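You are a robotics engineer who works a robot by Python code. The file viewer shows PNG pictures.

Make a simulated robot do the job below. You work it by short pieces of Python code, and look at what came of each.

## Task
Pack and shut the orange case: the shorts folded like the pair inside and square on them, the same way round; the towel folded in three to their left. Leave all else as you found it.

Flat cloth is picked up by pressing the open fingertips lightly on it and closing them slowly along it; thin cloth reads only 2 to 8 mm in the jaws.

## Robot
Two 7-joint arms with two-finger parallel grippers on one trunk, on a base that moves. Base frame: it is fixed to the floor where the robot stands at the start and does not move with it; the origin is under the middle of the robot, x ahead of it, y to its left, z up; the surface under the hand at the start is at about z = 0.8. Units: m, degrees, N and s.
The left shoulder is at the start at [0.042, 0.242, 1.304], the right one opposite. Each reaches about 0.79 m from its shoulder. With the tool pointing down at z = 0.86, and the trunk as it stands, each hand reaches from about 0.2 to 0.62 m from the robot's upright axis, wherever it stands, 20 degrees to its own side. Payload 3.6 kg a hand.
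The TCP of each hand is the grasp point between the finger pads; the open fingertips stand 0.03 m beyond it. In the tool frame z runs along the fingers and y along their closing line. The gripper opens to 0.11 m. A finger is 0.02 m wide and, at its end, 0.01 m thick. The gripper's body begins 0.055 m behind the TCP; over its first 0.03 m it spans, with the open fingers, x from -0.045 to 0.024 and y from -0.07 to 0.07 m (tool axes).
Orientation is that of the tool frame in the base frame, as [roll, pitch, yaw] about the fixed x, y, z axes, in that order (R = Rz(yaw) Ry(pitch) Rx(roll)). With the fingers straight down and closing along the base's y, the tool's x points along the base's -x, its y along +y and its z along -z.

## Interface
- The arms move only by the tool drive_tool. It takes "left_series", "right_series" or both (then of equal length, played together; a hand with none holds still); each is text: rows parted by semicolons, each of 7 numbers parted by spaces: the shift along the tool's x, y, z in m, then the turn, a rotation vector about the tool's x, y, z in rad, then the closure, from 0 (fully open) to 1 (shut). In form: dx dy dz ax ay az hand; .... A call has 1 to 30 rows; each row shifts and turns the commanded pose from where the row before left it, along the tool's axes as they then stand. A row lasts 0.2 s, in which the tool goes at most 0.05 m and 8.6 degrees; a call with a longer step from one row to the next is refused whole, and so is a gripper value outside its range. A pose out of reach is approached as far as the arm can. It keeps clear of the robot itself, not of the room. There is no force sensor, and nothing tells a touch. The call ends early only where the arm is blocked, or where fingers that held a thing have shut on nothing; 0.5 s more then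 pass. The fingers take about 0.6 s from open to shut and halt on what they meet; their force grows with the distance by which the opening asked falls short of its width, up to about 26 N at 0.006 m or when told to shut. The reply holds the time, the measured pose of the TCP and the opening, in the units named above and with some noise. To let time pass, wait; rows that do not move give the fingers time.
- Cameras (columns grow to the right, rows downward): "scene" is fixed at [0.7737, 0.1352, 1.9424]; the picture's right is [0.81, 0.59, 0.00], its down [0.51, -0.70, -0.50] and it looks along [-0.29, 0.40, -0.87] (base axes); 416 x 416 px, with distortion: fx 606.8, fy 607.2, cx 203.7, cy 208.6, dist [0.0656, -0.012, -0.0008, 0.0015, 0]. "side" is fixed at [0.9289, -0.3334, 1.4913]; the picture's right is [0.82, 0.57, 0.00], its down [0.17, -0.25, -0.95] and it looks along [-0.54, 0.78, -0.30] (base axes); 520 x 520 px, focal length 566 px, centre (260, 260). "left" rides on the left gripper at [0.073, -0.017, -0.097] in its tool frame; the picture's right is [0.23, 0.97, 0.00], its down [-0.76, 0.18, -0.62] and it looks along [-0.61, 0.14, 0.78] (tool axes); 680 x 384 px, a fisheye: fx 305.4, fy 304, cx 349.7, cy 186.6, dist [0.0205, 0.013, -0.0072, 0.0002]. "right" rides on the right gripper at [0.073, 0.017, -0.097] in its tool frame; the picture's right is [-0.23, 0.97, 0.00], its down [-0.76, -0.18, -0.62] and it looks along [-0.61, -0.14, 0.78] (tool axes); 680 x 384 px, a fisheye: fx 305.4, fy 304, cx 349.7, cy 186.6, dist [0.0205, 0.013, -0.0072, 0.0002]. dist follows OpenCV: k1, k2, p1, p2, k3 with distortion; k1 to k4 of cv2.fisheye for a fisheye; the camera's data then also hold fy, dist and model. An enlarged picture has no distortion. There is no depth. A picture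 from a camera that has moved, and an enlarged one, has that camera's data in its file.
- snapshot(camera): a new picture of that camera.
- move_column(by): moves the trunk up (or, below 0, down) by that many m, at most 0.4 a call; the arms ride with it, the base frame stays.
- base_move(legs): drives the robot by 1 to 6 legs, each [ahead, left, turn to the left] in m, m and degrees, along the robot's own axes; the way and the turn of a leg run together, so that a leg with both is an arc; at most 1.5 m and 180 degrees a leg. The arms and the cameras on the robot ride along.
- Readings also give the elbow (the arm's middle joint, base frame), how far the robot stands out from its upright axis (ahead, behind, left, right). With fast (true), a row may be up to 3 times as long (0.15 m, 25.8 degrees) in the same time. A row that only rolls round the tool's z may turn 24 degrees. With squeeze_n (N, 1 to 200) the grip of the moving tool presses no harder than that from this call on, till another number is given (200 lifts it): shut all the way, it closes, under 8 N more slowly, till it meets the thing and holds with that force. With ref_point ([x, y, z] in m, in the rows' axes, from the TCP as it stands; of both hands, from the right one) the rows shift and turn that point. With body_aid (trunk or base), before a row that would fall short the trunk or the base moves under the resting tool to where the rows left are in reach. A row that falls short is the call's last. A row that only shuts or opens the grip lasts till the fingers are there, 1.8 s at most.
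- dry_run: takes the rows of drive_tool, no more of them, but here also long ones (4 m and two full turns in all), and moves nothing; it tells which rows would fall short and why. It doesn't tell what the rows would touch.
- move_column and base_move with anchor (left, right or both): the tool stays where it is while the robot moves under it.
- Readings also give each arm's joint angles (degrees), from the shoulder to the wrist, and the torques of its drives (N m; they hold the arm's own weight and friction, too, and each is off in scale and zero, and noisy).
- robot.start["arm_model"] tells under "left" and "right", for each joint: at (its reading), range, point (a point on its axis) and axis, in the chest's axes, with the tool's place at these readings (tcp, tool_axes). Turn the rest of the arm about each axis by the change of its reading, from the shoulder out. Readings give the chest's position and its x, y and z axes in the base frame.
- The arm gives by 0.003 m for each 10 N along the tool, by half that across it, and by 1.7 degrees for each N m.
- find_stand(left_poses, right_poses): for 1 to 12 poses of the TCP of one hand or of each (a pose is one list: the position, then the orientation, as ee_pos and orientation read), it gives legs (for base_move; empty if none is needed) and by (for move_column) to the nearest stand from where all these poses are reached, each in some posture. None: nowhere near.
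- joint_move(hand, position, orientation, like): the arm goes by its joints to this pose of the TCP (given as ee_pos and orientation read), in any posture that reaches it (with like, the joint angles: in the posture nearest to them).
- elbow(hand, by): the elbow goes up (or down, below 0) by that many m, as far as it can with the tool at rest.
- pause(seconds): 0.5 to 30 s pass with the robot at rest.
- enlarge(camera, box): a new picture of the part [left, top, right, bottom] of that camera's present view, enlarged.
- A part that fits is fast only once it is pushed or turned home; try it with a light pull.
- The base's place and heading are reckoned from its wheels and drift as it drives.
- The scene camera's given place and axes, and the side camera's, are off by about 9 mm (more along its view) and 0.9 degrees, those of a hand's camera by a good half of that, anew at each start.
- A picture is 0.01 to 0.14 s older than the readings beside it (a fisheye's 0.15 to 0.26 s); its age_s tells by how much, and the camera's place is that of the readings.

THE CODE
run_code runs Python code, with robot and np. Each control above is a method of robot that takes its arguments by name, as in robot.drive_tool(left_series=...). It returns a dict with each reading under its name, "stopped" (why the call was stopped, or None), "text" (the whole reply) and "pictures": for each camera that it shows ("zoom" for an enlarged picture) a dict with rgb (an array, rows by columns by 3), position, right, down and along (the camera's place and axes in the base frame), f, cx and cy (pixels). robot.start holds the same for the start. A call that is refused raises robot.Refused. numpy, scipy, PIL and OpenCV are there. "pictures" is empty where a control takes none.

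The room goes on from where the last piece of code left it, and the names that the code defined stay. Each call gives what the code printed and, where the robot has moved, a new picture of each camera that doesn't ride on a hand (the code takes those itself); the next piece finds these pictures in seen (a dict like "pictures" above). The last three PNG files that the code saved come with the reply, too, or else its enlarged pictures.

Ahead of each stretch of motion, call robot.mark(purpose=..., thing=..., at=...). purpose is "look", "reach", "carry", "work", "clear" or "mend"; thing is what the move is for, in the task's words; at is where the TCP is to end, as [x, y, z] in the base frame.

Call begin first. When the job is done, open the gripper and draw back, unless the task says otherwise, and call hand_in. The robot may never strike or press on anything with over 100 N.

Request:
begin()

```text
The code runs in /workdir/runs/start0.
time: 0.0
left_ee_pos: [0.2817, 0.4018, 1.2261]
left_orientation: [-179.6, -0.4, 179.9]
left_grip_width: 0.11
left_joint angles: [-19.2, 87.4, 48.8, 129.3, 164.0, -145.4, 98.8]
left_joint torques: [5.6, 11.4, 4.54, -2.1, -0.21, -0.02, 0.01]
left_elbow: [0.0632, 0.5541, 1.3039]
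right_ee_pos: [0.4137, 0.0149, 1.3238]
right_orientation: [-179.8, -0.2, 179.5]
right_grip_width: 0.11
right_joint angles: [129.3, 6.6, -98.7, 79.7, -91.8, 113.7, -145.6]
right_joint torques: [14.27, 3.89, 4.88, -3.18, 0.15, -0.15, 0.25]
right_elbow: [0.2992, -0.2489, 1.484]
trunk travel left (down, up): [-0.419, 0.344]
robot x, y, heading: [0.0008, 0.0004, 0.1]
stands out: [0.47, 0.28, 0.62, 0.31]
chest position: [0.0227, 0.0004, 1.3055]
chest axes: [[0.998, 0.0, -0.0625], [0.0, 1.0, -0.0002], [0.0625, 0.0002, 0.998]]
at 0 s; pictures: scene, side
```

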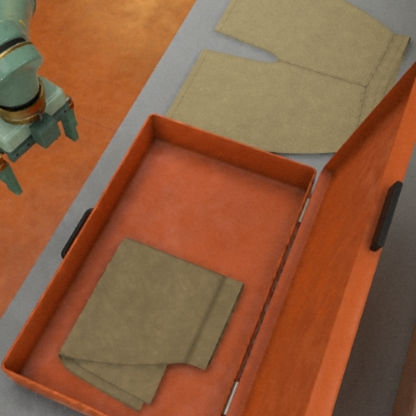

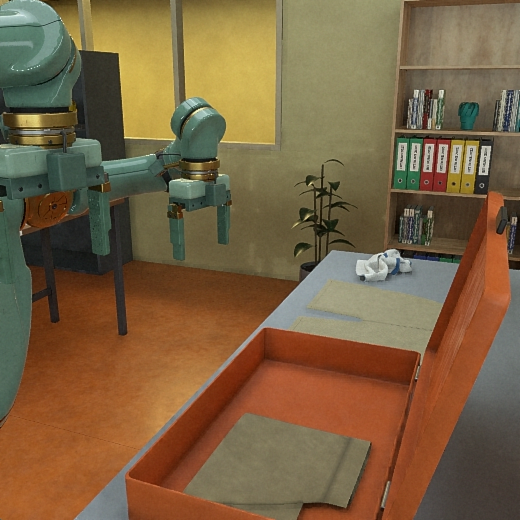

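```python
import json, cv2
from PIL import Image
print({k:(v if k not in('pictures','text') else None) for k,v in robot.start.items()})
for c in ['left','right']:
    r=robot.snapshot(camera=c)
    p=r['pictures'][c]
    print({k:v for k,v in p.items() if k!='rgb'})
    Image.fromarray(p['rgb']).resize((1360,768),Image.LANCZOS).save(f'{c}.png')
for c in ['scene','side']:
    print({k:v for k,v in robot.start['pictures'][c].items() if k!='rgb'})
```

```text
{'stopped': None, 'text': None, 'time': 0.0, 'left_ee_pos': [0.2817, 0.4018, 1.2261], 'left_orientation': [-179.6, -0.4, 179.9], 'left_grip_width': 0.11, 'left_joint angles': [-19.2, 87.4, 48.8, 129.3, 164.0, -145.4, 98.8], 'left_joint torques': [5.6, 11.4, 4.54, -2.1, -0.21, -0.02, 0.01], 'left_elbow': [0.0632, 0.5541, 1.3039], 'right_ee_pos': [0.4137, 0.0149, 1.3238], 'right_orientation': [-179.8, -0.2, 179.5], 'right_grip_width': 0.11, 'right_joint angles': [129.3, 6.6, -98.7, 79.7, -91.8, 113.7, -145.6], 'right_joint torques': [14.27, 3.89, 4.88, -3.18, 0.15, -0.15, 0.25], 'right_elbow': [0.2992, -0.2489, 1.484], 'trunk travel left (down, up)': [-0.419, 0.344], 'robot x, y, heading': [0.0008, 0.0004, 0.1], 'stands out': [0.47, 0.28, 0.62, 0.31], 'chest position': [0.0227, 0.0004, 1.3055], 'chest axes': [[0.998, 0.0, -0.0625], [0.0, 1.0, -0.0002], [0.0625, 0.0002, 0.998]], 'pictures': None, 'arm_model': {'left': {'at': [-19.16, 87.38, 48.79, 129.33, 163.96, -145.36, 98.81], 'range': [[-66.0, 170.0], [-23.0, 147.0], [-147.0, 147.0], [2.0, 144.0], [-164.0, 164.0], [-164.0, 164.0], [-172.0, 172.0]], 'point': [[0.0195, 0.1734, 0.0003], [0.0195, 0.2414, 0.0003], [0.0181, 0.3349, -0.0037], [0.0402, 0.5541, 0.0013], [0.1187, 0.5214, 0.0471], [0.2522, 0.4026, 0.1273], [0.2552, 0.4022, 0.0724]], 'axis': [[0.0, -1.0, -0.0002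], [0.9447, 0.0001, -0.3279], [0.015, -0.999, 0.043], [0.4948, -0.0299, -0.8685], [-0.6816, 0.6066, -0.4093], [-0.8817, 0.1383, 0.4511], [-0.0553, 0.0069, 0.9984]], 'slides': [False, False, False, False, False, False, False], 'tcp': [0.2627, 0.4013, -0.0624], 'tool_axes': [[-0.9985, 0.0025, -0.0554], [0.0029, 1.0, -0.0067], [0.0553, -0.0069, -0.9984]]}, 'right': {'at': [129.26, 6.56, -98.69, 79.75, -91.8, 113.73, -145.63], 'range': [[-66.0, 170.0], [-23.0, 147.0], [-147.0, 147.0], [2.0, 144.0], [-164.0, 164.0], [-164.0, 164.0], [-172.0, 172.0]], 'point': [[0.0195, -0.174, 0.0002], [0.0195, -0.242, 0.0002], [0.0915, -0.2527, 0.059], [0.2648, -0.249, 0.1951], [0.3151, -0.1702, 0.2196], [0.3772, 0.015, 0.2328], [0.3805, 0.0149, 0.1779]], 'axis': [[0.0, -1.0, -0.0002], [0.6331, 0.0002, -0.7741], [0.769, -0.1144, 0.6289], [-0.6124, 0.1499, 0.7762], [0.317, 0.946, 0.0674], [-0.4515, 0.7178, -0.53], [0.059, -0.0031, -0.9983]], 'slides': [False, False, False, False, False, False, False], 'tcp': [0.3884, 0.0144, 0.0431], 'tool_axes': [[-0.9982, 0.0095, -0.059], [0.0096, 1.0, -0.0026], [0.059, -0.0031, -0.9983]]}}}
{'position': array([0.2098, 0.3847, 1.3252]), 'right': array([-0.2252,  0.9743, -0.0066]), 'down': array([0.7663, 0.1813, 0.6164]), 'along': array([ 0.6017,  0.1338, -0.7875]), 'f': 305.4, 'cx': 349.7, 'cy': 186.6, 'fy': 304.0, 'dist': array([ 0.0205,  0.013 , -0.0072,  0.0002]), 'model': 'fisheye', 'age_s': 0.17}
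{'position': array([0.3402, 0.033 , 1.4221]), 'right': array([ 0.2359,  0.9718, -0.0052]), 'down': array([ 0.762 , -0.1817,  0.6215]), 'along': array([ 0.603 , -0.1506, -0.7834]), 'f': 305.4, 'cx': 349.7, 'cy': 186.6, 'fy': 304.0, 'dist': array([ 0.0205,  0.013 , -0.0072,  0.0002]), 'model': 'fisheye', 'age_s': 0.227}
{'position': array([0.7737, 0.1352, 1.9424]), 'right': array([0.8077, 0.5896, 0.    ]), 'down': array([ 0.512 , -0.7014, -0.4959]), 'along': array([-0.2924,  0.4006, -0.8684]), 'f': 606.8, 'cx': 203.7, 'cy': 208.6, 'fy': 607.2, 'dist': array([ 0.0656, -0.012 , -0.0008,  0.0015,  0.    ]), 'model': 'radial', 'age_s': 0.041}
{'position': array([ 0.9289, -0.3334,  1.4913]), 'right': array([0.8225, 0.5687, 0.    ]), 'down': array([ 0.1727, -0.2497, -0.9528]), 'along': array([-0.5419,  0.7837, -0.3036]), 'f': 566.5, 'cx': 260.0, 'cy': 260.0, 'age_s': 0.057}
at 0 s; pictures: left.png, right.png
```

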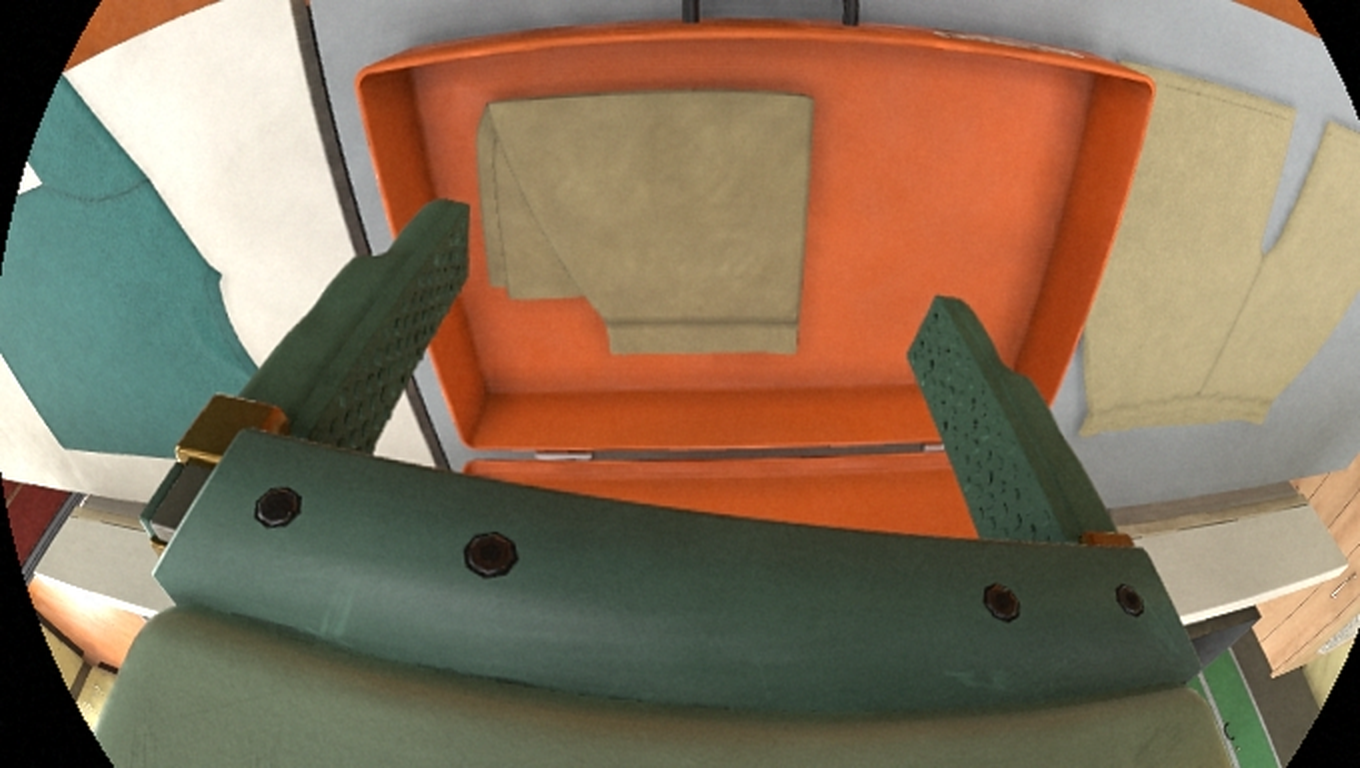

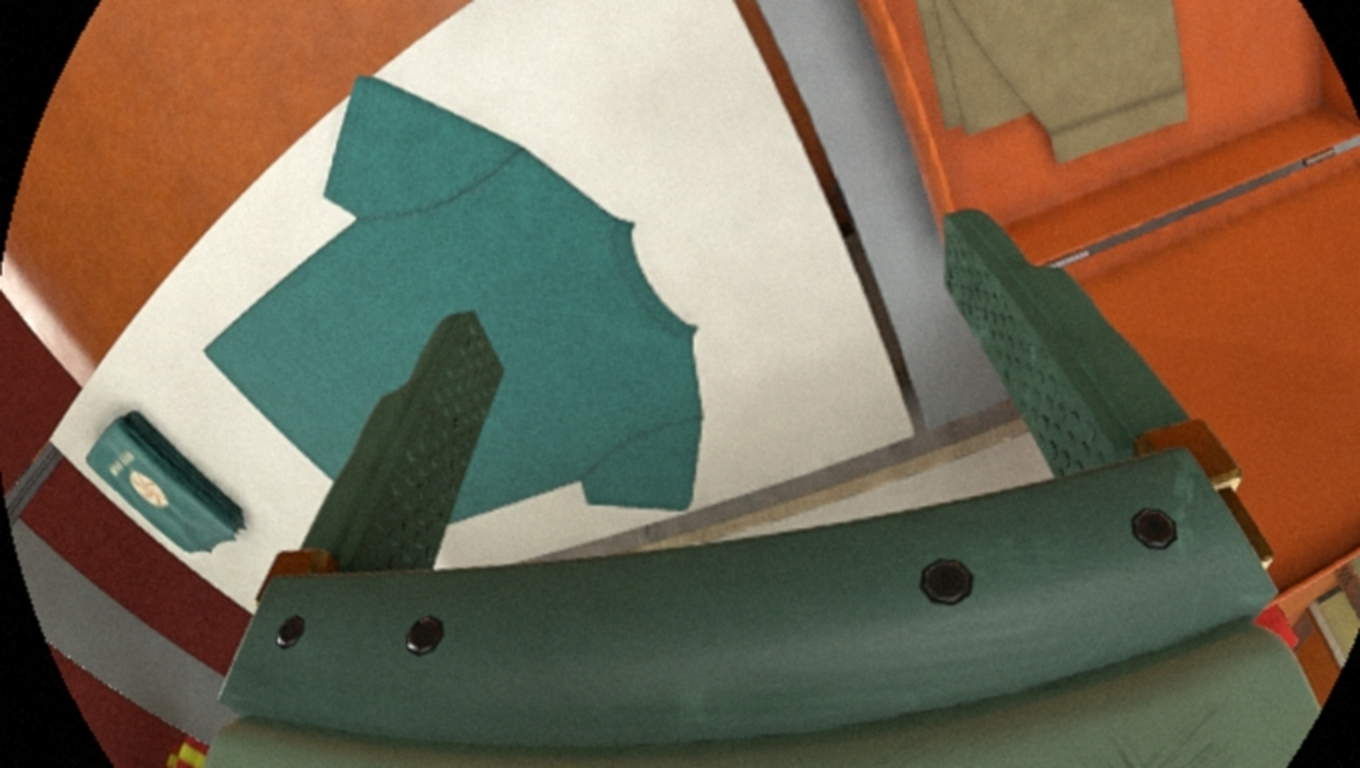

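```python
def save(img,name,scale=1):
    im=Image.fromarray(img)
    if scale!=1: im=im.resize((int(im.width*scale),int(im.height*scale)),Image.LANCZOS)
    im.save(name)
r=robot.enlarge(camera='side',box=[330,230,440,310]); z=r['pictures']['zoom']; print(z['rgb'].shape); save(z['rgb'],'a.png')
r=robot.enlarge(camera='side',box=[250,220,470,380]); z=r['pictures']['zoom']; save(z['rgb'],'b.png')
r=robot.enlarge(camera='scene',box=[30,220,270,416]); z=r['pictures']['zoom']; save(z['rgb'],'c.png')
print({k:v for k,v in z.items() if k!='rgb'})
```

```text
(520, 520, 3)
{'position': array([0.7737, 0.1352, 1.9424]), 'right': array([0.8077, 0.5896, 0.    ]), 'down': array([ 0.512 , -0.7014, -0.4959]), 'along': array([-0.2924,  0.4006, -0.8684]), 'f': 1055.0, 'cx': 300.8, 'cy': 46.4, 'age_s': 0.041}
at 0 s; pictures: a.png, b.png, c.png
```

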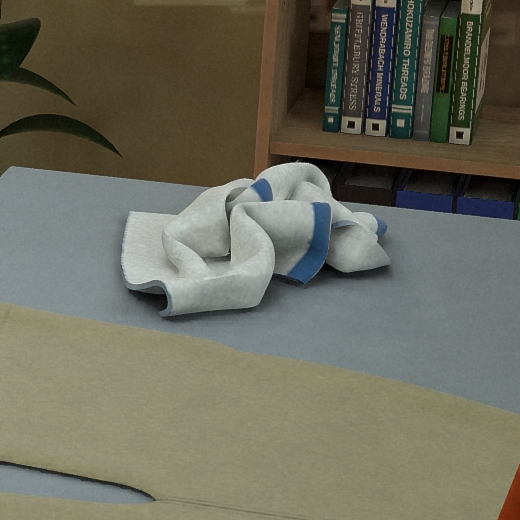

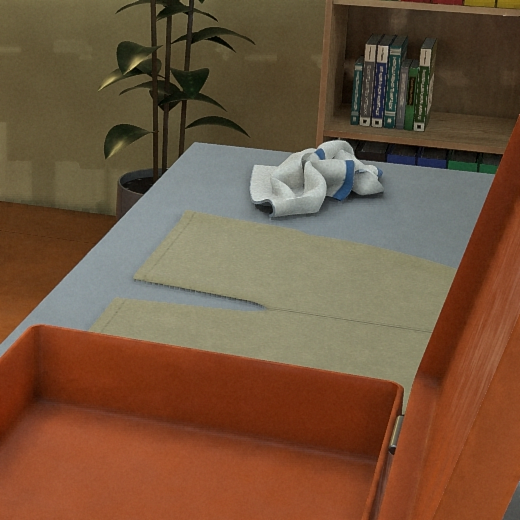

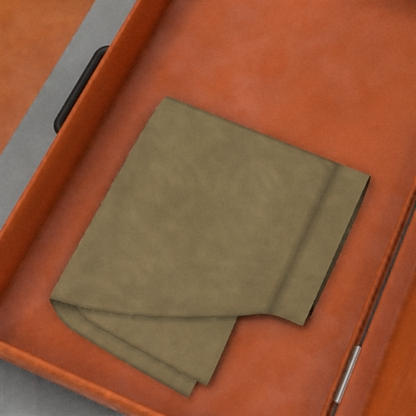

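```python
from scipy.spatial.transform import Rotation as Rot
def project(p,P):
    P=np.asarray(P,float); d=P-np.asarray(p['position'])
    x=d@np.asarray(p['right']); y=d@np.asarray(p['down']); z=d@np.asarray(p['along'])
    f=p['f']; fy=p.get('fy',f); m=p.get('model')
    if m=='fisheye':
        r=np.hypot(x,y)+1e-12; th=np.arctan2(r,z); k=p['dist']
        td=th*(1+k[0]*th**2+k[1]*th**4+k[2]*th**6+k[3]*th**8)
        u=td*x/r; v=td*y/r
        bad=th>1.45
    else:
        zz=np.where(z>1e-3,z,1e-3); a=x/zz; b=y/zz; bad=z<=1e-3
        if m=='radial':
            k1,k2,p1,p2,k3=p['dist']; r2=a*a+b*b; g=1+k1*r2+k2*r2**2+k3*r2**3
            u=a*g+2*p1*a*b+p2*(r2+2*a*a); v=b*g+p1*(r2+2*b*b)+2*p2*a*b
            bad=bad|(r2>1.5)
        else: u,v=a,b
    U=np.where(bad,-1e4,f*u+p['cx']); V=np.where(bad,-1e4,fy*v+p['cy'])
    return np.stack([U,V],-1)
def ray(p,uv):
    f=p['f']; fy=p.get('fy',f); m=p.get('model')
    a=(uv[0]-p['cx'])/f; b=(uv[1]-p['cy'])/fy
    if m=='fisheye':
        td=np.hypot(a,b)+1e-12; th=td; k=p['dist']
        for _ in range(30): th=td/(1+k[0]*th**2+k[1]*th**4+k[2]*th**6+k[3]*th**8)
        d=np.array([np.sin(th)*a/td,np.sin(th)*b/td,np.cos(th)])
    elif m=='radial':
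        q=cv2.undistortPoints(np.array([[[a,b]]],float),np.eye(3),np.array(p['dist'],float))[0,0]
        d=np.array([q[0],q[1],1])
    else: d=np.array([a,b,1])
    D=d[0]*np.asarray(p['right'])+d[1]*np.asarray(p['down'])+d[2]*np.asarray(p['along'])
    return np.asarray(p['position'],float),D/np.linalg.norm(D)
def onz(p,uv,z):
    o,d=ray(p,uv); return o+d*(z-o[2])/d[2]
def tri(obs):
    A=np.zeros((3,3)); b=np.zeros(3); R=[]
    for p,uv in obs:
        o,d=ray(p,uv); M=np.eye(3)-np.outer(d,d); A+=M; b+=M@o; R.append((o,M))
    X=np.linalg.solve(A,b)
    return X,[float(np.linalg.norm(M@(X-o))) for o,M in R]
def ortho(p,xr,yr,z,res=0.001,name=None,grid=0.05,marks=()):
    # up = +x, left = +y
    xs=np.arange(xr[1],xr[0],-res); ys=np.arange(yr[1],yr[0],-res)
    X,Y=np.meshgrid(xs,ys,indexing='ij')
    uv=project(p,np.stack([X,Y,np.full_like(X,z)],-1)).astype(np.float32)
    img=cv2.remap(p['rgb'],uv[...,0],uv[...,1],cv2.INTER_CUBIC)
    raw=img.copy()
    if grid:
        ov=img.copy()
        for x in np.arange(np.ceil(xr[0]/grid)*grid,xr[1],grid):
            r=int(round((xr[1]-x)/res)); cv2.line(ov,(0,r),(img.shape[1],r),(255,255,255),1)
        for y in np.arange(np.ceil(yr[0]/grid)*grid,yr[1],grid):
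            c=int(round((yr[1]-y)/res)); cv2.line(ov,(c,0),(c,img.shape[0]),(255,255,255),1)
        img=cv2.addWeighted(ov,0.25,img,0.75,0)
        for x in np.arange(np.ceil(xr[0]/grid)*grid,xr[1],grid):
            r=int(round((xr[1]-x)/res)); cv2.putText(img,f'{x:.2f}',(2,r-2),cv2.FONT_HERSHEY_SIMPLEX,0.4,(255,255,0),1,cv2.LINE_AA)
        for y in np.arange(np.ceil(yr[0]/grid)*grid,yr[1],grid):
            c=int(round((yr[1]-y)/res)); cv2.putText(img,f'{y:.2f}',(c-14,12),cv2.FONT_HERSHEY_SIMPLEX,0.4,(255,255,0),1,cv2.LINE_AA)
    for m in marks:
        cv2.drawMarker(img,(int(round((yr[1]-m[1])/res)),int(round((xr[1]-m[0])/res))),(255,0,255),cv2.MARKER_CROSS,10,1)
    if name: Image.fromarray(img).save(name)
    return img
S0=robot.start['pictures']['scene']; D0=robot.start['pictures']['side']
L0=robot.snapshot(camera='left')['pictures']['left']; R0=robot.snapshot(camera='right')['pictures']['right']
ortho(S0,(0.1,1.0),(0.0,1.3),0.8,0.001,'a.png')
ortho(L0,(0.1,1.0),(0.0,1.3),0.8,0.001,'b.png')
ortho(D0,(0.1,1.0),(0.3,1.8),0.8,0.001,'c.png');
```

```text
at 0 s; pictures: a.png, b.png, c.png
```

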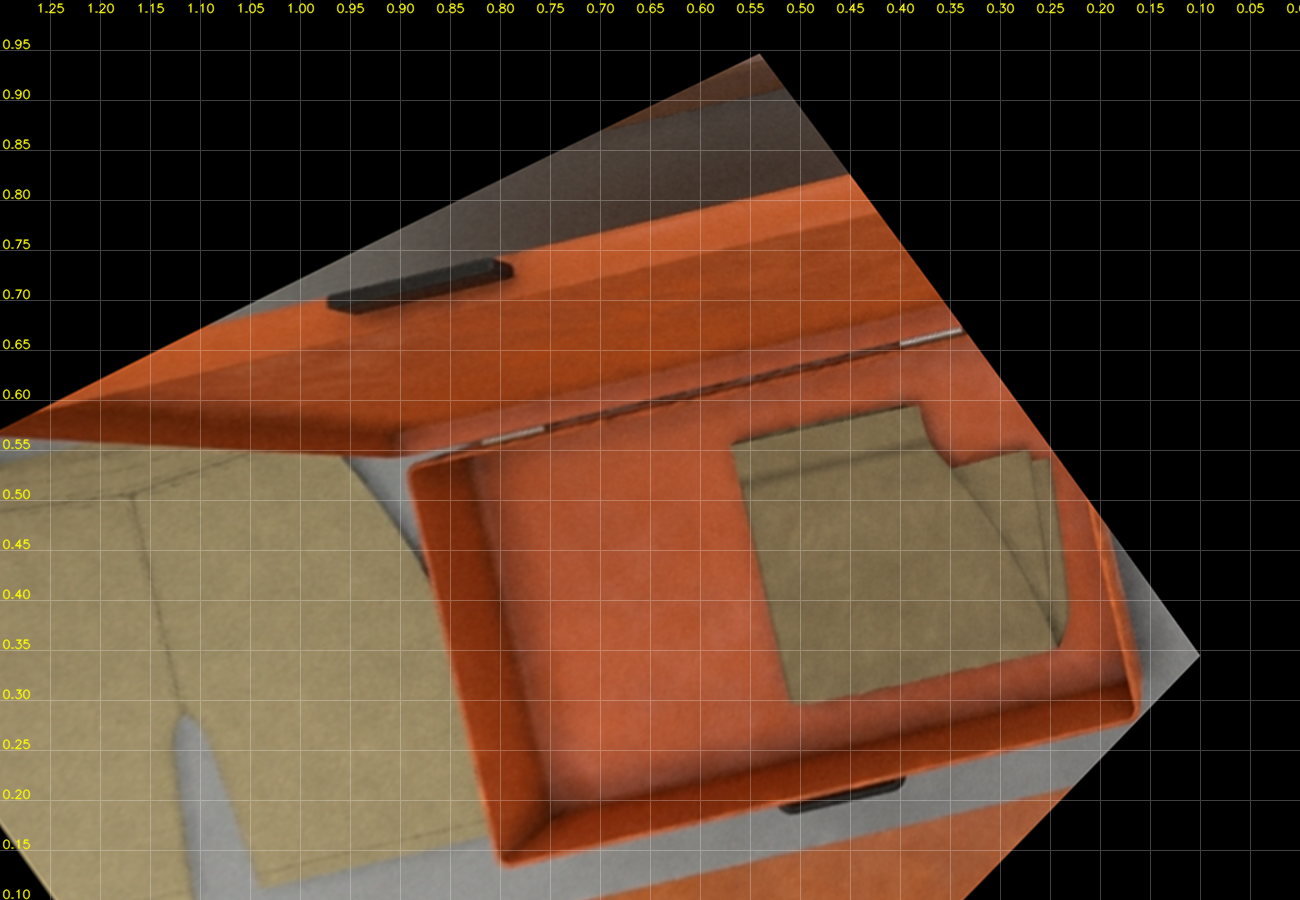

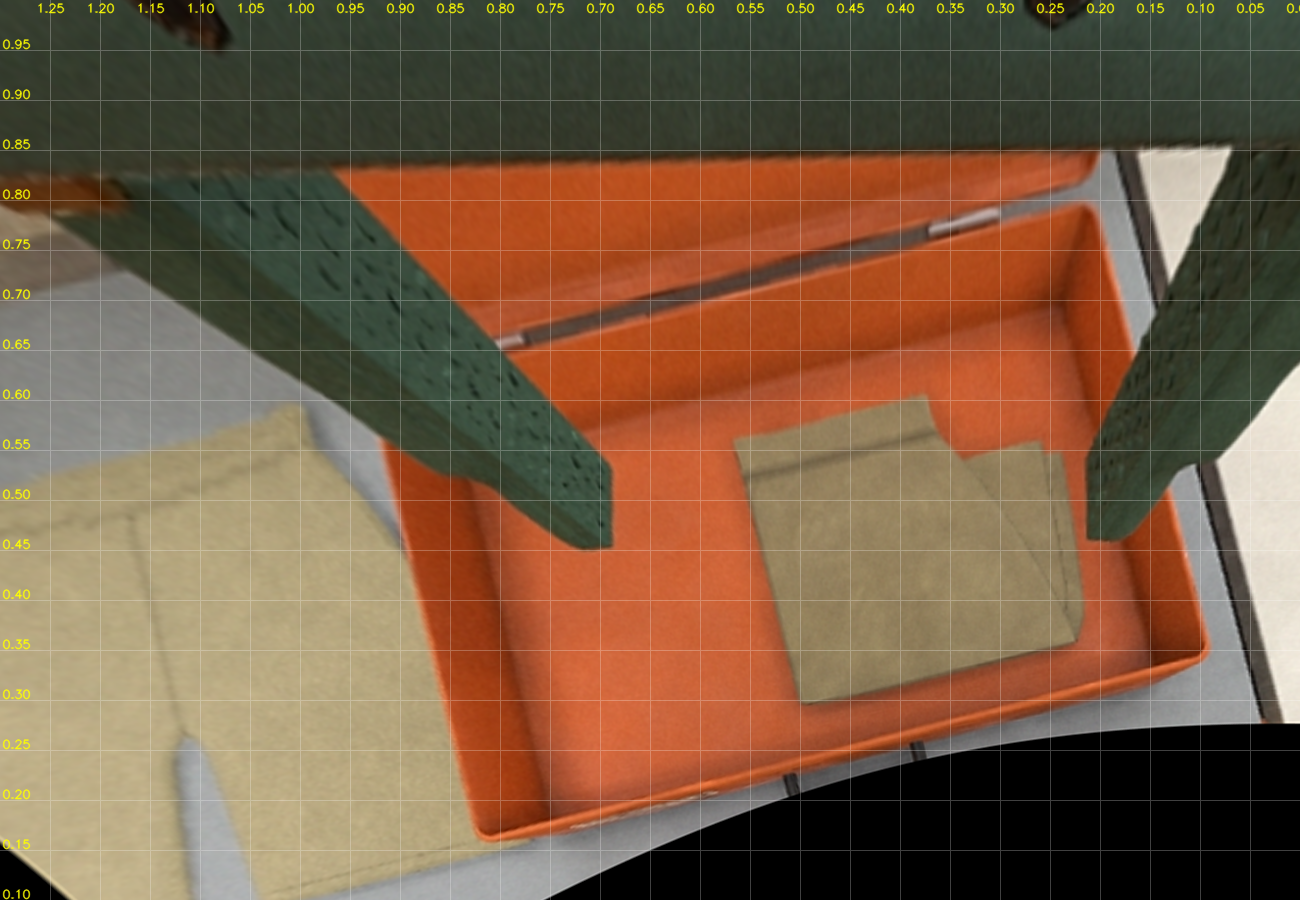

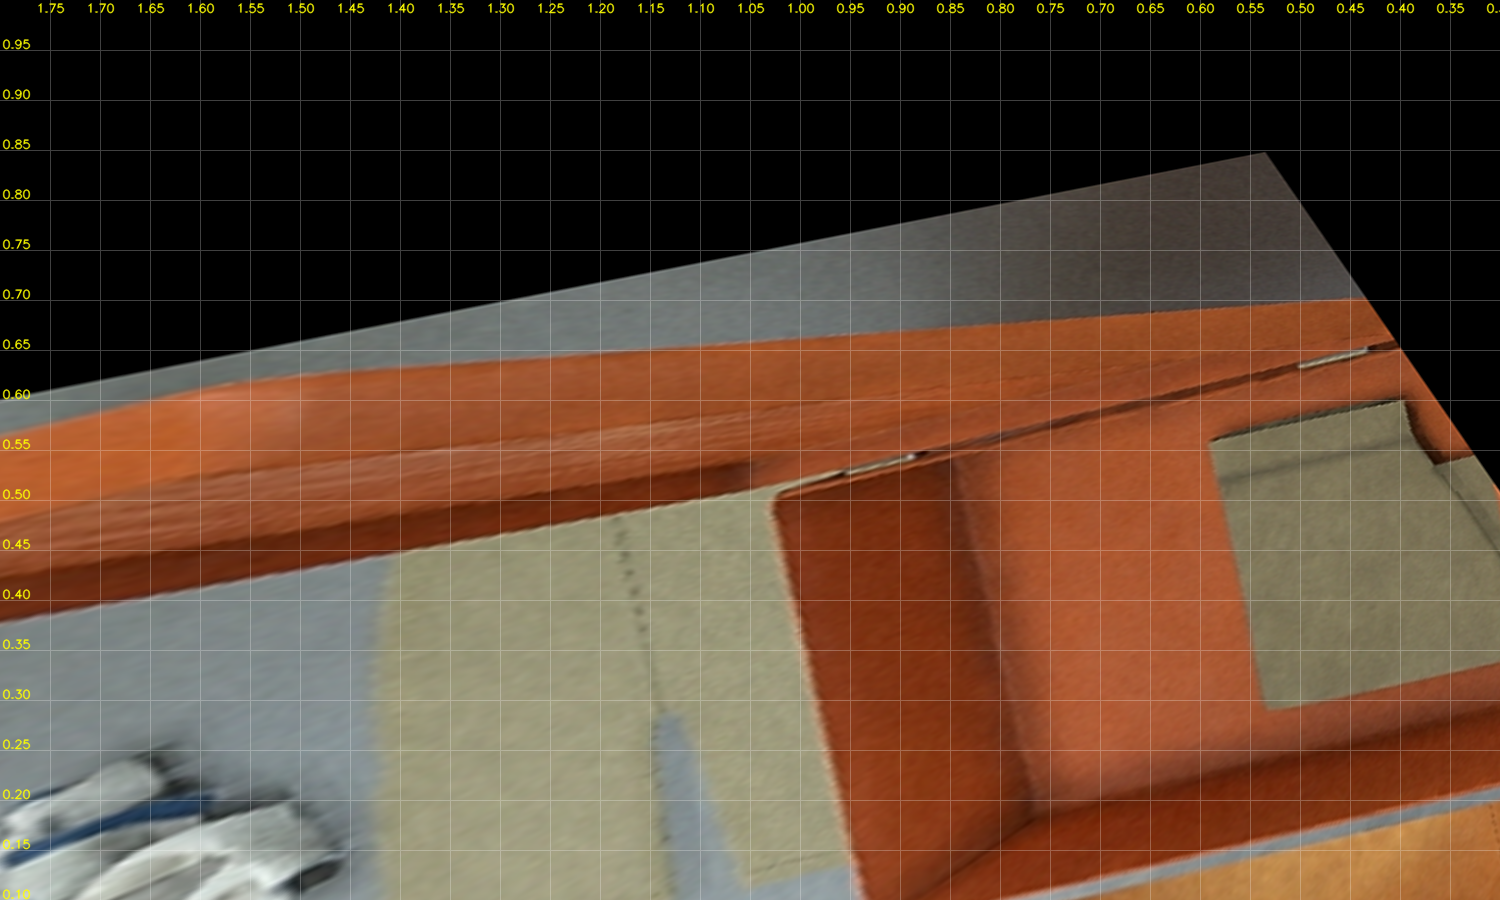

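```python
ortho(R0,(0.1,1.3),(-1.0,0.7),0.8,0.0013,'a.png',grid=0.1)
Z={}
for n,(c,b) in {'s1':('scene',[0,0,416,416]),'d1':('side',[0,260,260,520])}.items():
    Z[n]=robot.enlarge(camera=c,box=b)['pictures']['zoom']
save(S0['rgb'],'b.png',3)
save(D0['rgb'],'c.png',2.5)
```

```text
at 0 s; pictures: a.png, b.png, c.png
```

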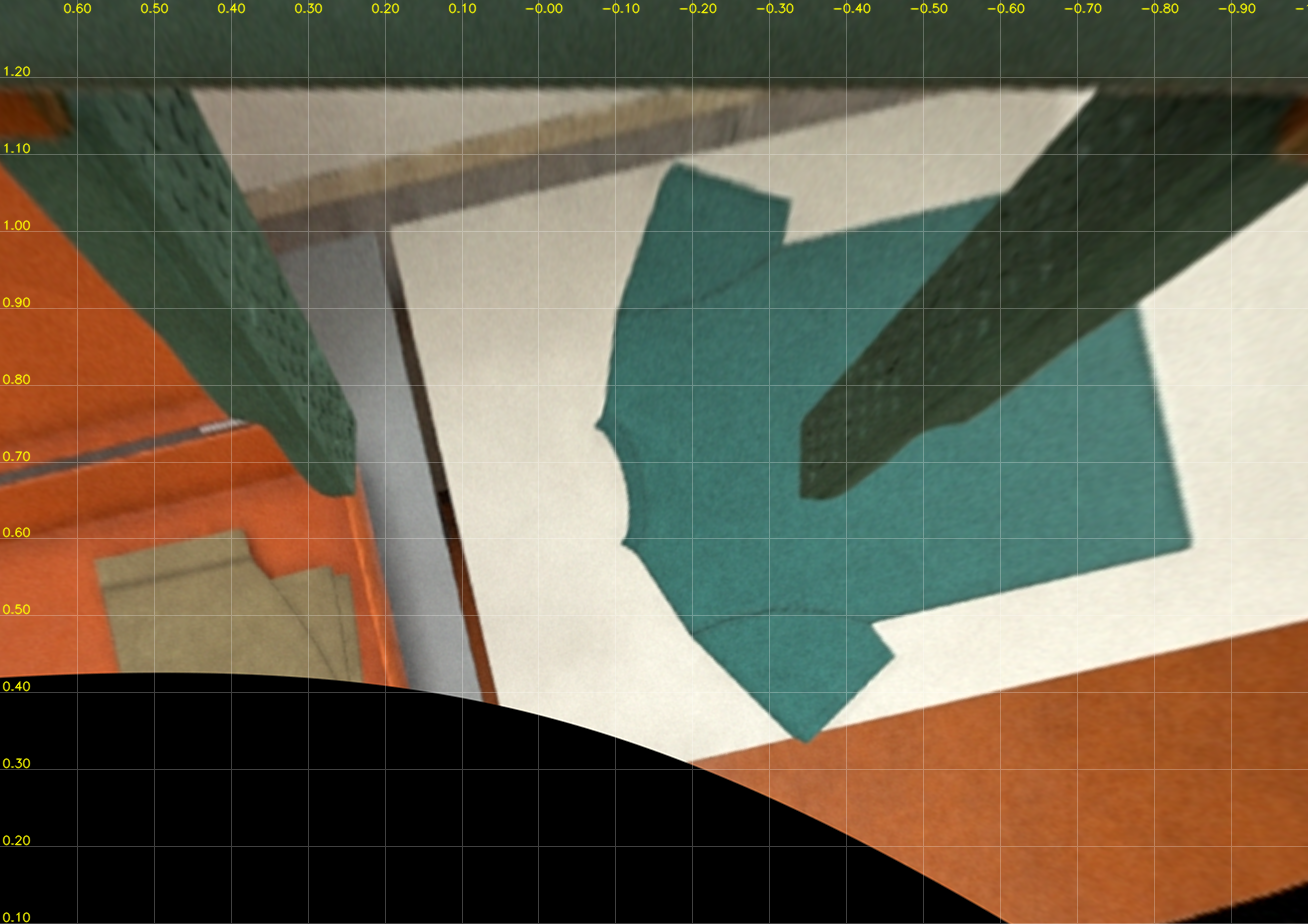

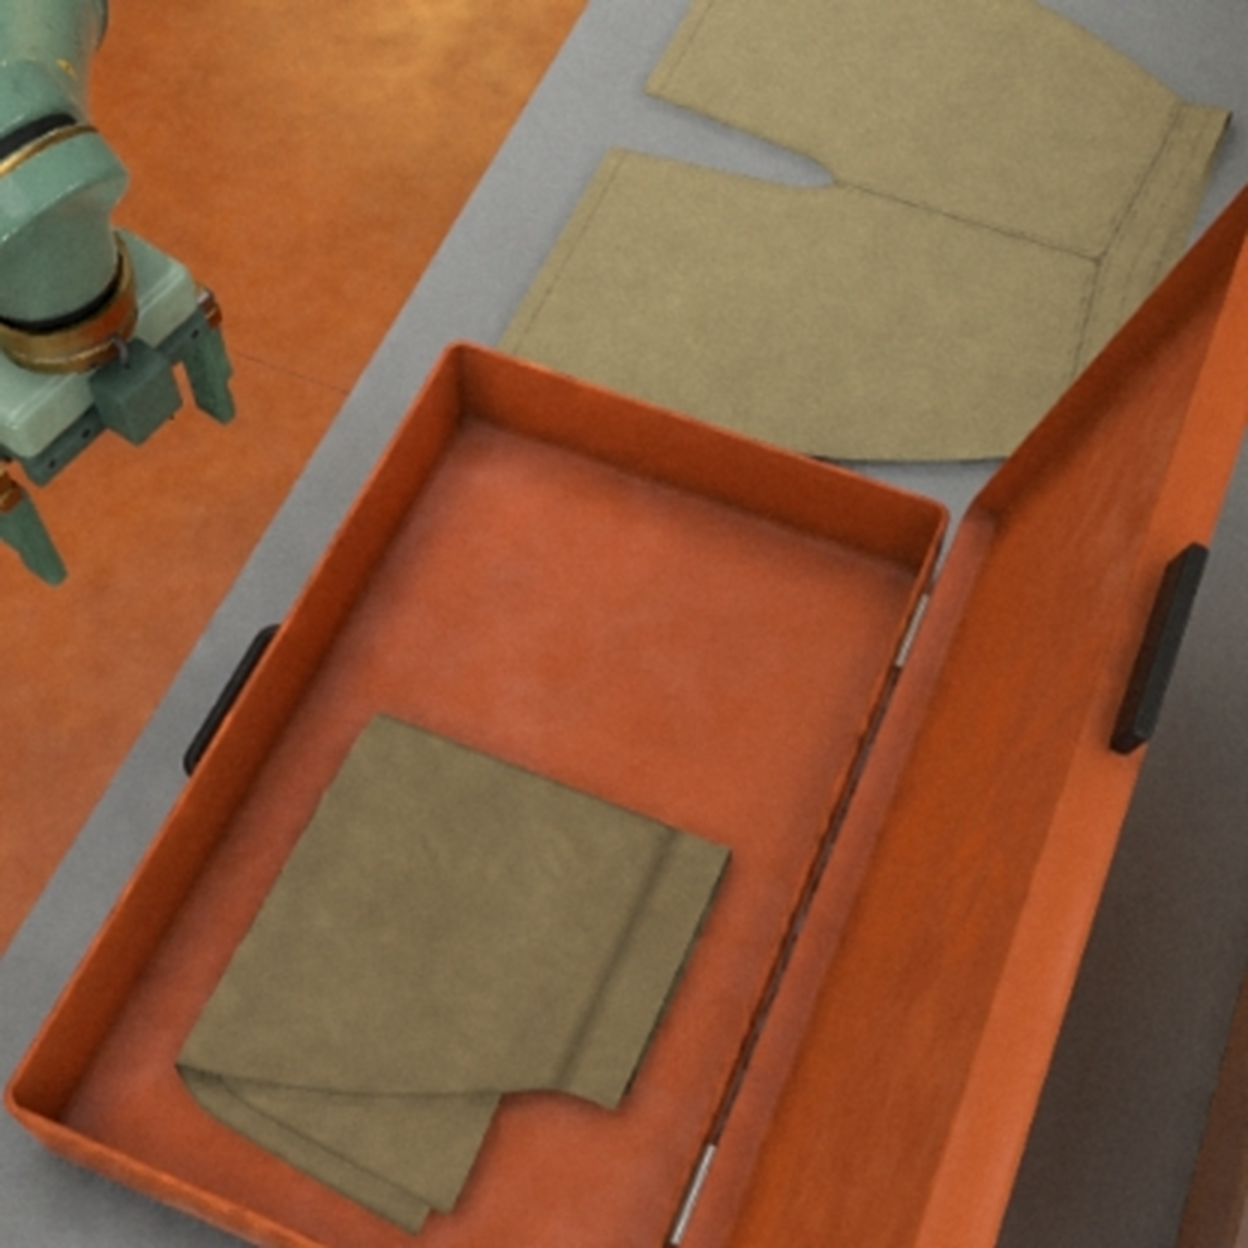

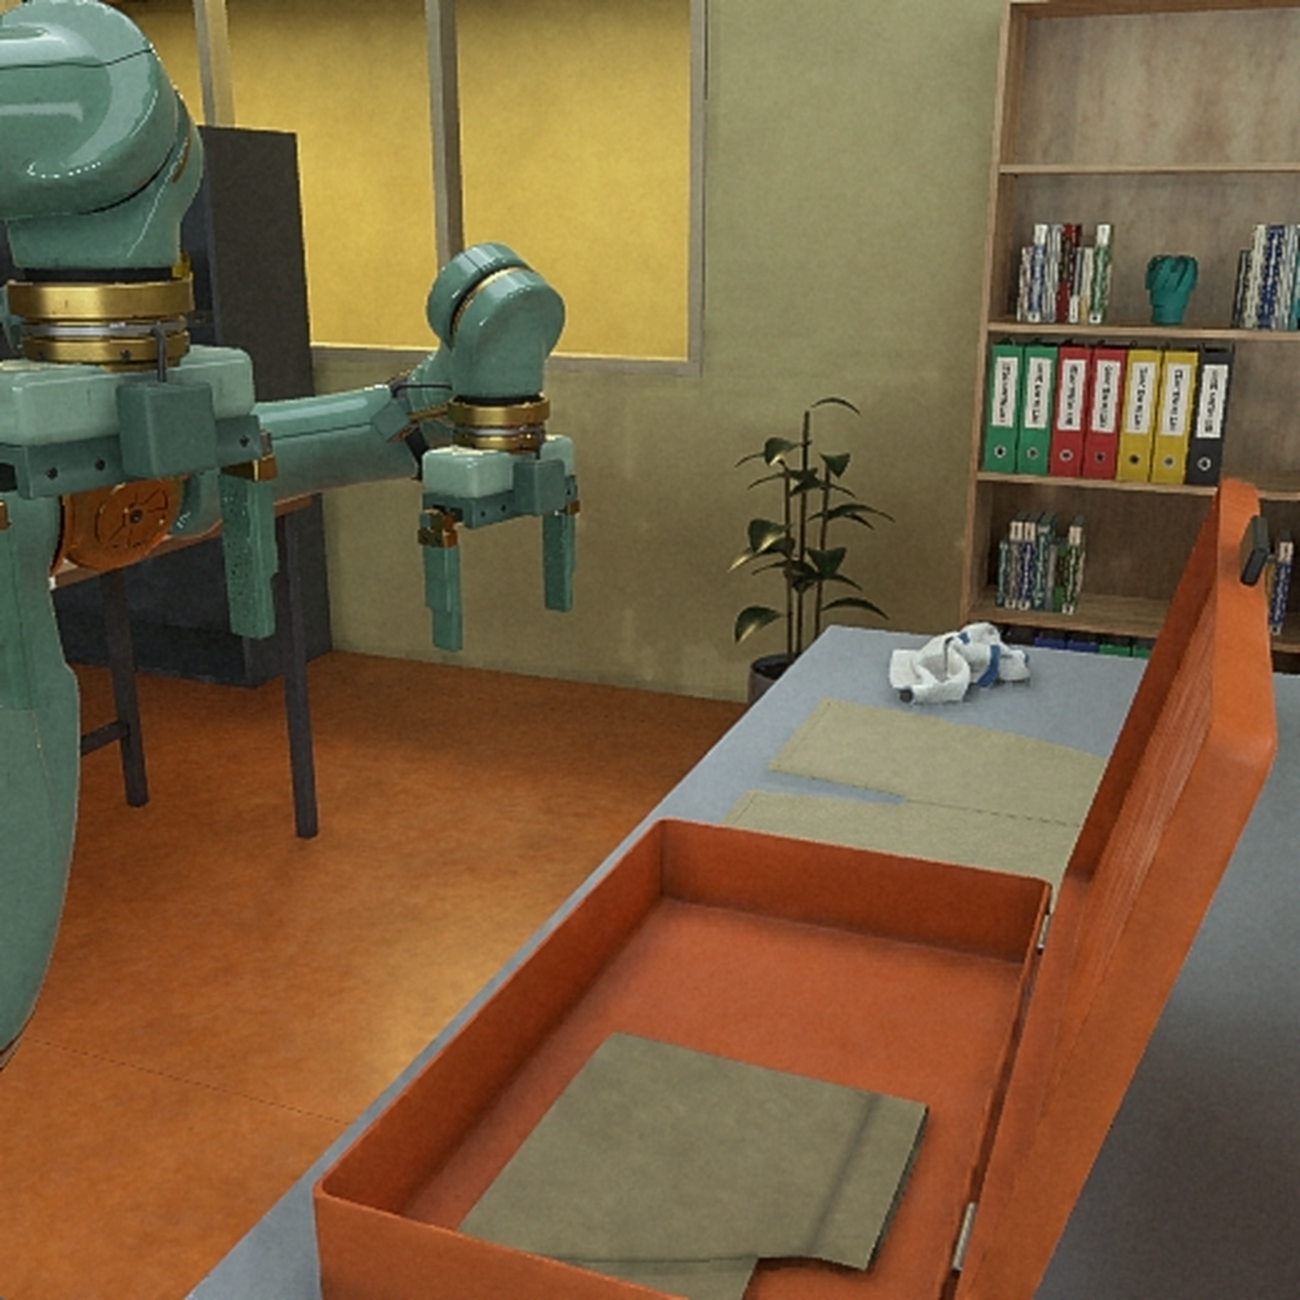

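```python
A=np.radians(12.5)
U=np.array([np.cos(A),np.sin(A),0]); V=np.array([-np.sin(A),np.cos(A),0]); Zv=np.array([0,0,1.])
def T2B(p): p=np.asarray(p,float); return p[...,0:1]*U+p[...,1:2]*V+p[...,2:3]*Zv
def B2T(p): p=np.asarray(p,float); return np.stack([p@U,p@V,p[...,2]],-1)
SIZE={'scene':(416,416),'side':(520,520),'left':(680,384),'right':(680,384)}
def tiles(cam,box=None,step=130):
    base=robot.snapshot(camera=cam)['pictures'][cam]
    W,H=SIZE[cam]
    if box is None: box=[0,0,W,H]
    box=[max(0,box[0]),max(0,box[1]),min(W,box[2]),min(H,box[3])]
    nx=max(1,int(np.ceil((box[2]-box[0])/step))); ny=max(1,int(np.ceil((box[3]-box[1])/step)))
    xs=np.linspace(box[0],box[2],nx+1); ys=np.linspace(box[1],box[3],ny+1); out=[]
    for i in range(nx):
        for j in range(ny):
            b=[int(max(0,xs[i]-8)),int(max(0,ys[j]-8)),int(min(W,xs[i+1]+8)),int(min(H,ys[j+1]+8))]
            out.append(robot.enlarge(camera=cam,box=b)['pictures']['zoom'])
    return dict(base=base,tiles=out,cam=cam)
t=tiles('left',[200,20,440,200],240)
for z in t['tiles']: print(z['rgb'].shape,{k:v for k,v in z.items() if k!='rgb'})
save(t['tiles'][0]['rgb'],'a.png',2)
```

```text
(680, 680, 3) {'position': array([0.2098, 0.3847, 1.3252]), 'right': array([-0.2252,  0.9743, -0.0066]), 'down': array([0.7663, 0.1813, 0.6164]), 'along': array([ 0.6017,  0.1338, -0.7875]), 'f': 673.8, 'cx': 428.8, 'cy': 552.5, 'age_s': 0.17}
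at 0 s; pictures: a.png
```

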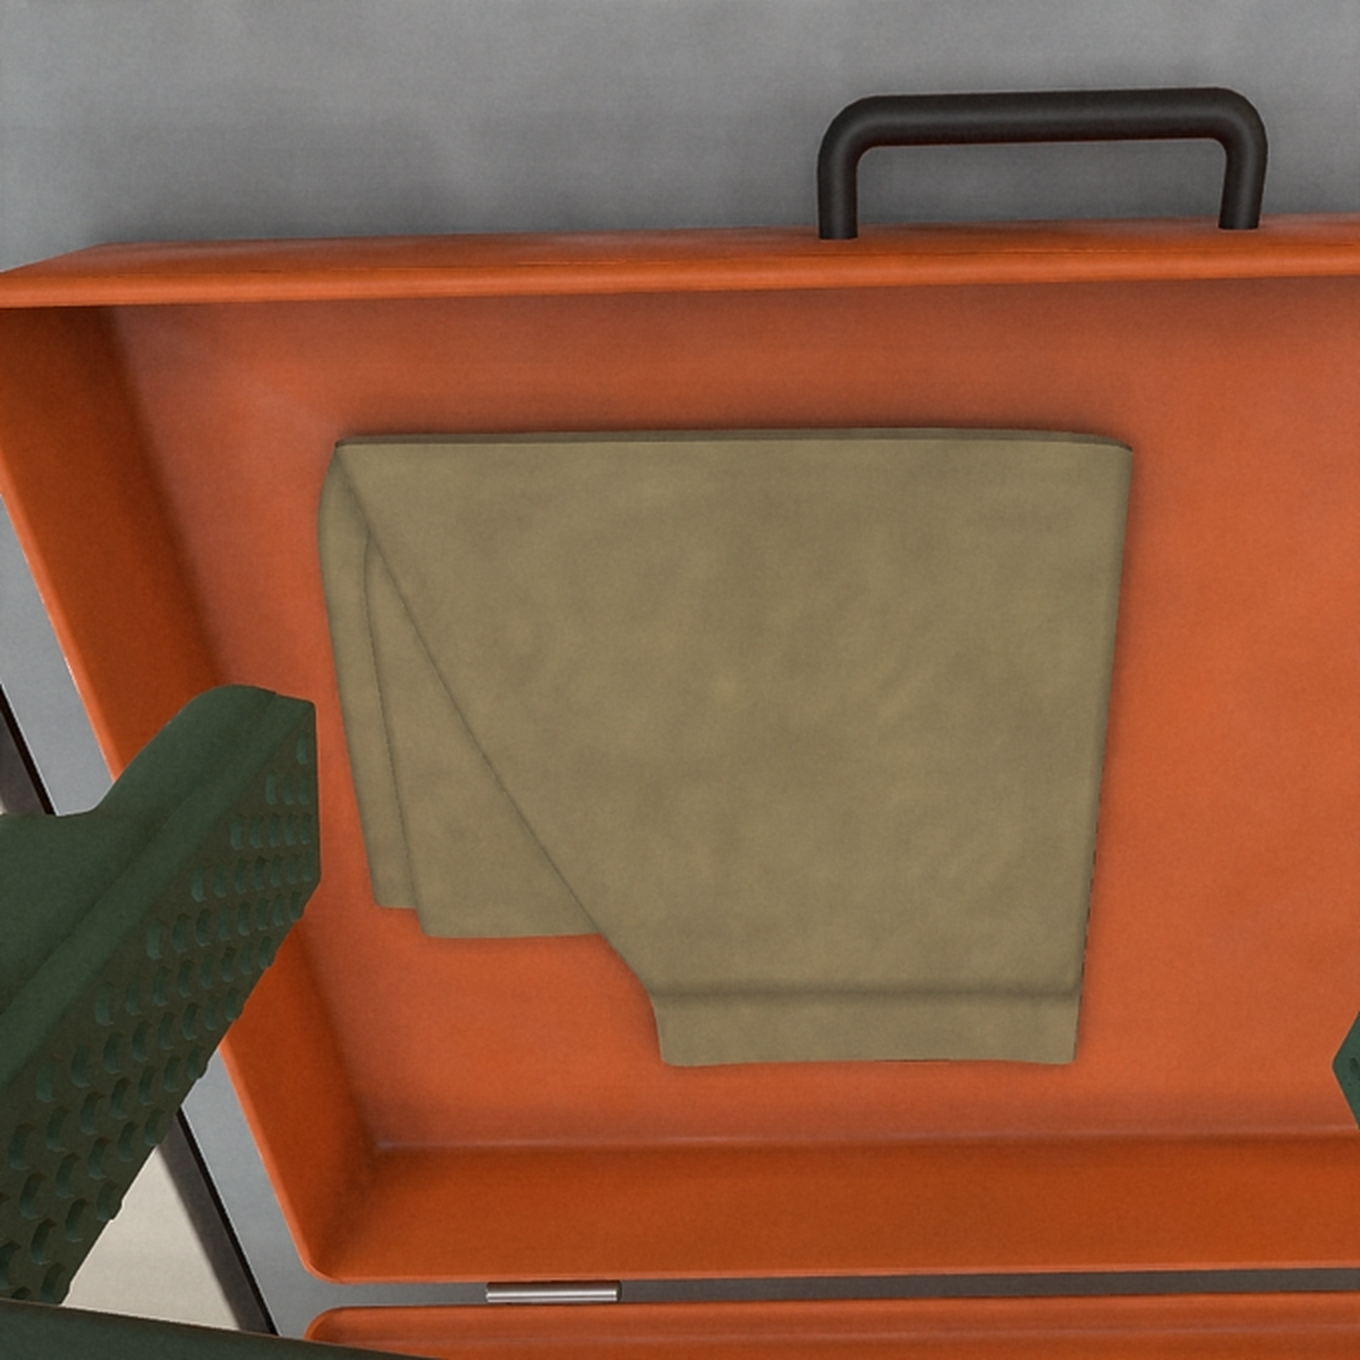

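```python
CORR={}  # cam -> (rotvec in cam axes, shift in cam axes)
def corr(p,cam):
    if cam not in CORR: return p
    rv,dt=CORR[cam]
    Rm=np.stack([p['right'],p['down'],p['along']],1).astype(float)
    R2=Rm@Rot.from_rotvec(rv).as_matrix()
    q=dict(p); q['right'],q['down'],q['along']=R2[:,0],R2[:,1],R2[:,2]; q['position']=np.asarray(p['position'])+Rm@dt
    return q
def hortho(ts,ur,vr,z,res=0.001,name=None,grid=0.05,marks=(),polys=(),gain=1.0):
    us=np.arange(ur[1],ur[0],-res); vs=np.arange(vr[1],vr[0],-res)
    X,Y=np.meshgrid(us,vs,indexing='ij')
    P=T2B(np.stack([X,Y,np.full_like(X,z)],-1))
    p=corr(ts['base'],ts['cam'])
    uv=project(p,P).astype(np.float32)
    img=cv2.remap(p['rgb'],uv[...,0],uv[...,1],cv2.INTER_CUBIC)
    best=np.zeros(X.shape)
    for p in ts['tiles']:
        p=corr(p,ts['cam'])
        uv=project(p,P).astype(np.float32); h,w=p['rgb'].shape[:2]
        m=np.minimum(np.minimum(uv[...,0],w-1-uv[...,0]),np.minimum(uv[...,1],h-1-uv[...,1]))
        sel=m>best
        im=cv2.remap(p['rgb'],uv[...,0],uv[...,1],cv2.INTER_CUBIC)
        img[sel]=im[sel]; best[sel]=m[sel]
    if gain!=1: img=np.clip(img*gain,0,255).astype(np.uint8)
    raw=img.copy()
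    px=lambda m:(int(round((vr[1]-m[1])/res)),int(round((ur[1]-m[0])/res)))
    if grid:
        ov=img.copy()
        gu=np.arange(np.ceil(ur[0]/grid)*grid,ur[1],grid); gv=np.arange(np.ceil(vr[0]/grid)*grid,vr[1],grid)
        for x in gu: r=px((x,0))[1]; cv2.line(ov,(0,r),(img.shape[1],r),(255,255,255),1)
        for y in gv: c=px((0,y))[0]; cv2.line(ov,(c,0),(c,img.shape[0]),(255,255,255),1)
        img=cv2.addWeighted(ov,0.25,img,0.75,0)
        for x in gu: cv2.putText(img,f'{x:.2f}',(2,px((x,0))[1]-2),cv2.FONT_HERSHEY_SIMPLEX,0.42,(255,255,0),1,cv2.LINE_AA)
        for y in gv: cv2.putText(img,f'{y:.2f}',(px((0,y))[0]-14,12),cv2.FONT_HERSHEY_SIMPLEX,0.42,(255,255,0),1,cv2.LINE_AA)
    for m in marks: cv2.drawMarker(img,px(m),(255,0,255),cv2.MARKER_CROSS,12,1)
    for pl in polys: cv2.polylines(img,[np.array([px(m) for m in pl])],True,(0,255,255),1,cv2.LINE_AA)
    if name: Image.fromarray(img).save(name)
    return raw
TS0=tiles('scene',None,140); TL0=tiles('left',[140,0,680,260],180); TD0=tiles('side',[100,230,520,520],110); TR0=tiles('right',[420,0,680,160],140)
hortho(TS0,(0.2,1.0),(0.0,1.4),0.8,0.001,'a.png')
hortho(TL0,(0.2,1.0),(0.0,1.4),0.8,0.001,'b.png')
hortho(TD0,(0.2,1.0),(0.5,1.9),0.8,0.001,'c.png');
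```

```text
at 0 s; pictures: a.png, b.png, c.png
```

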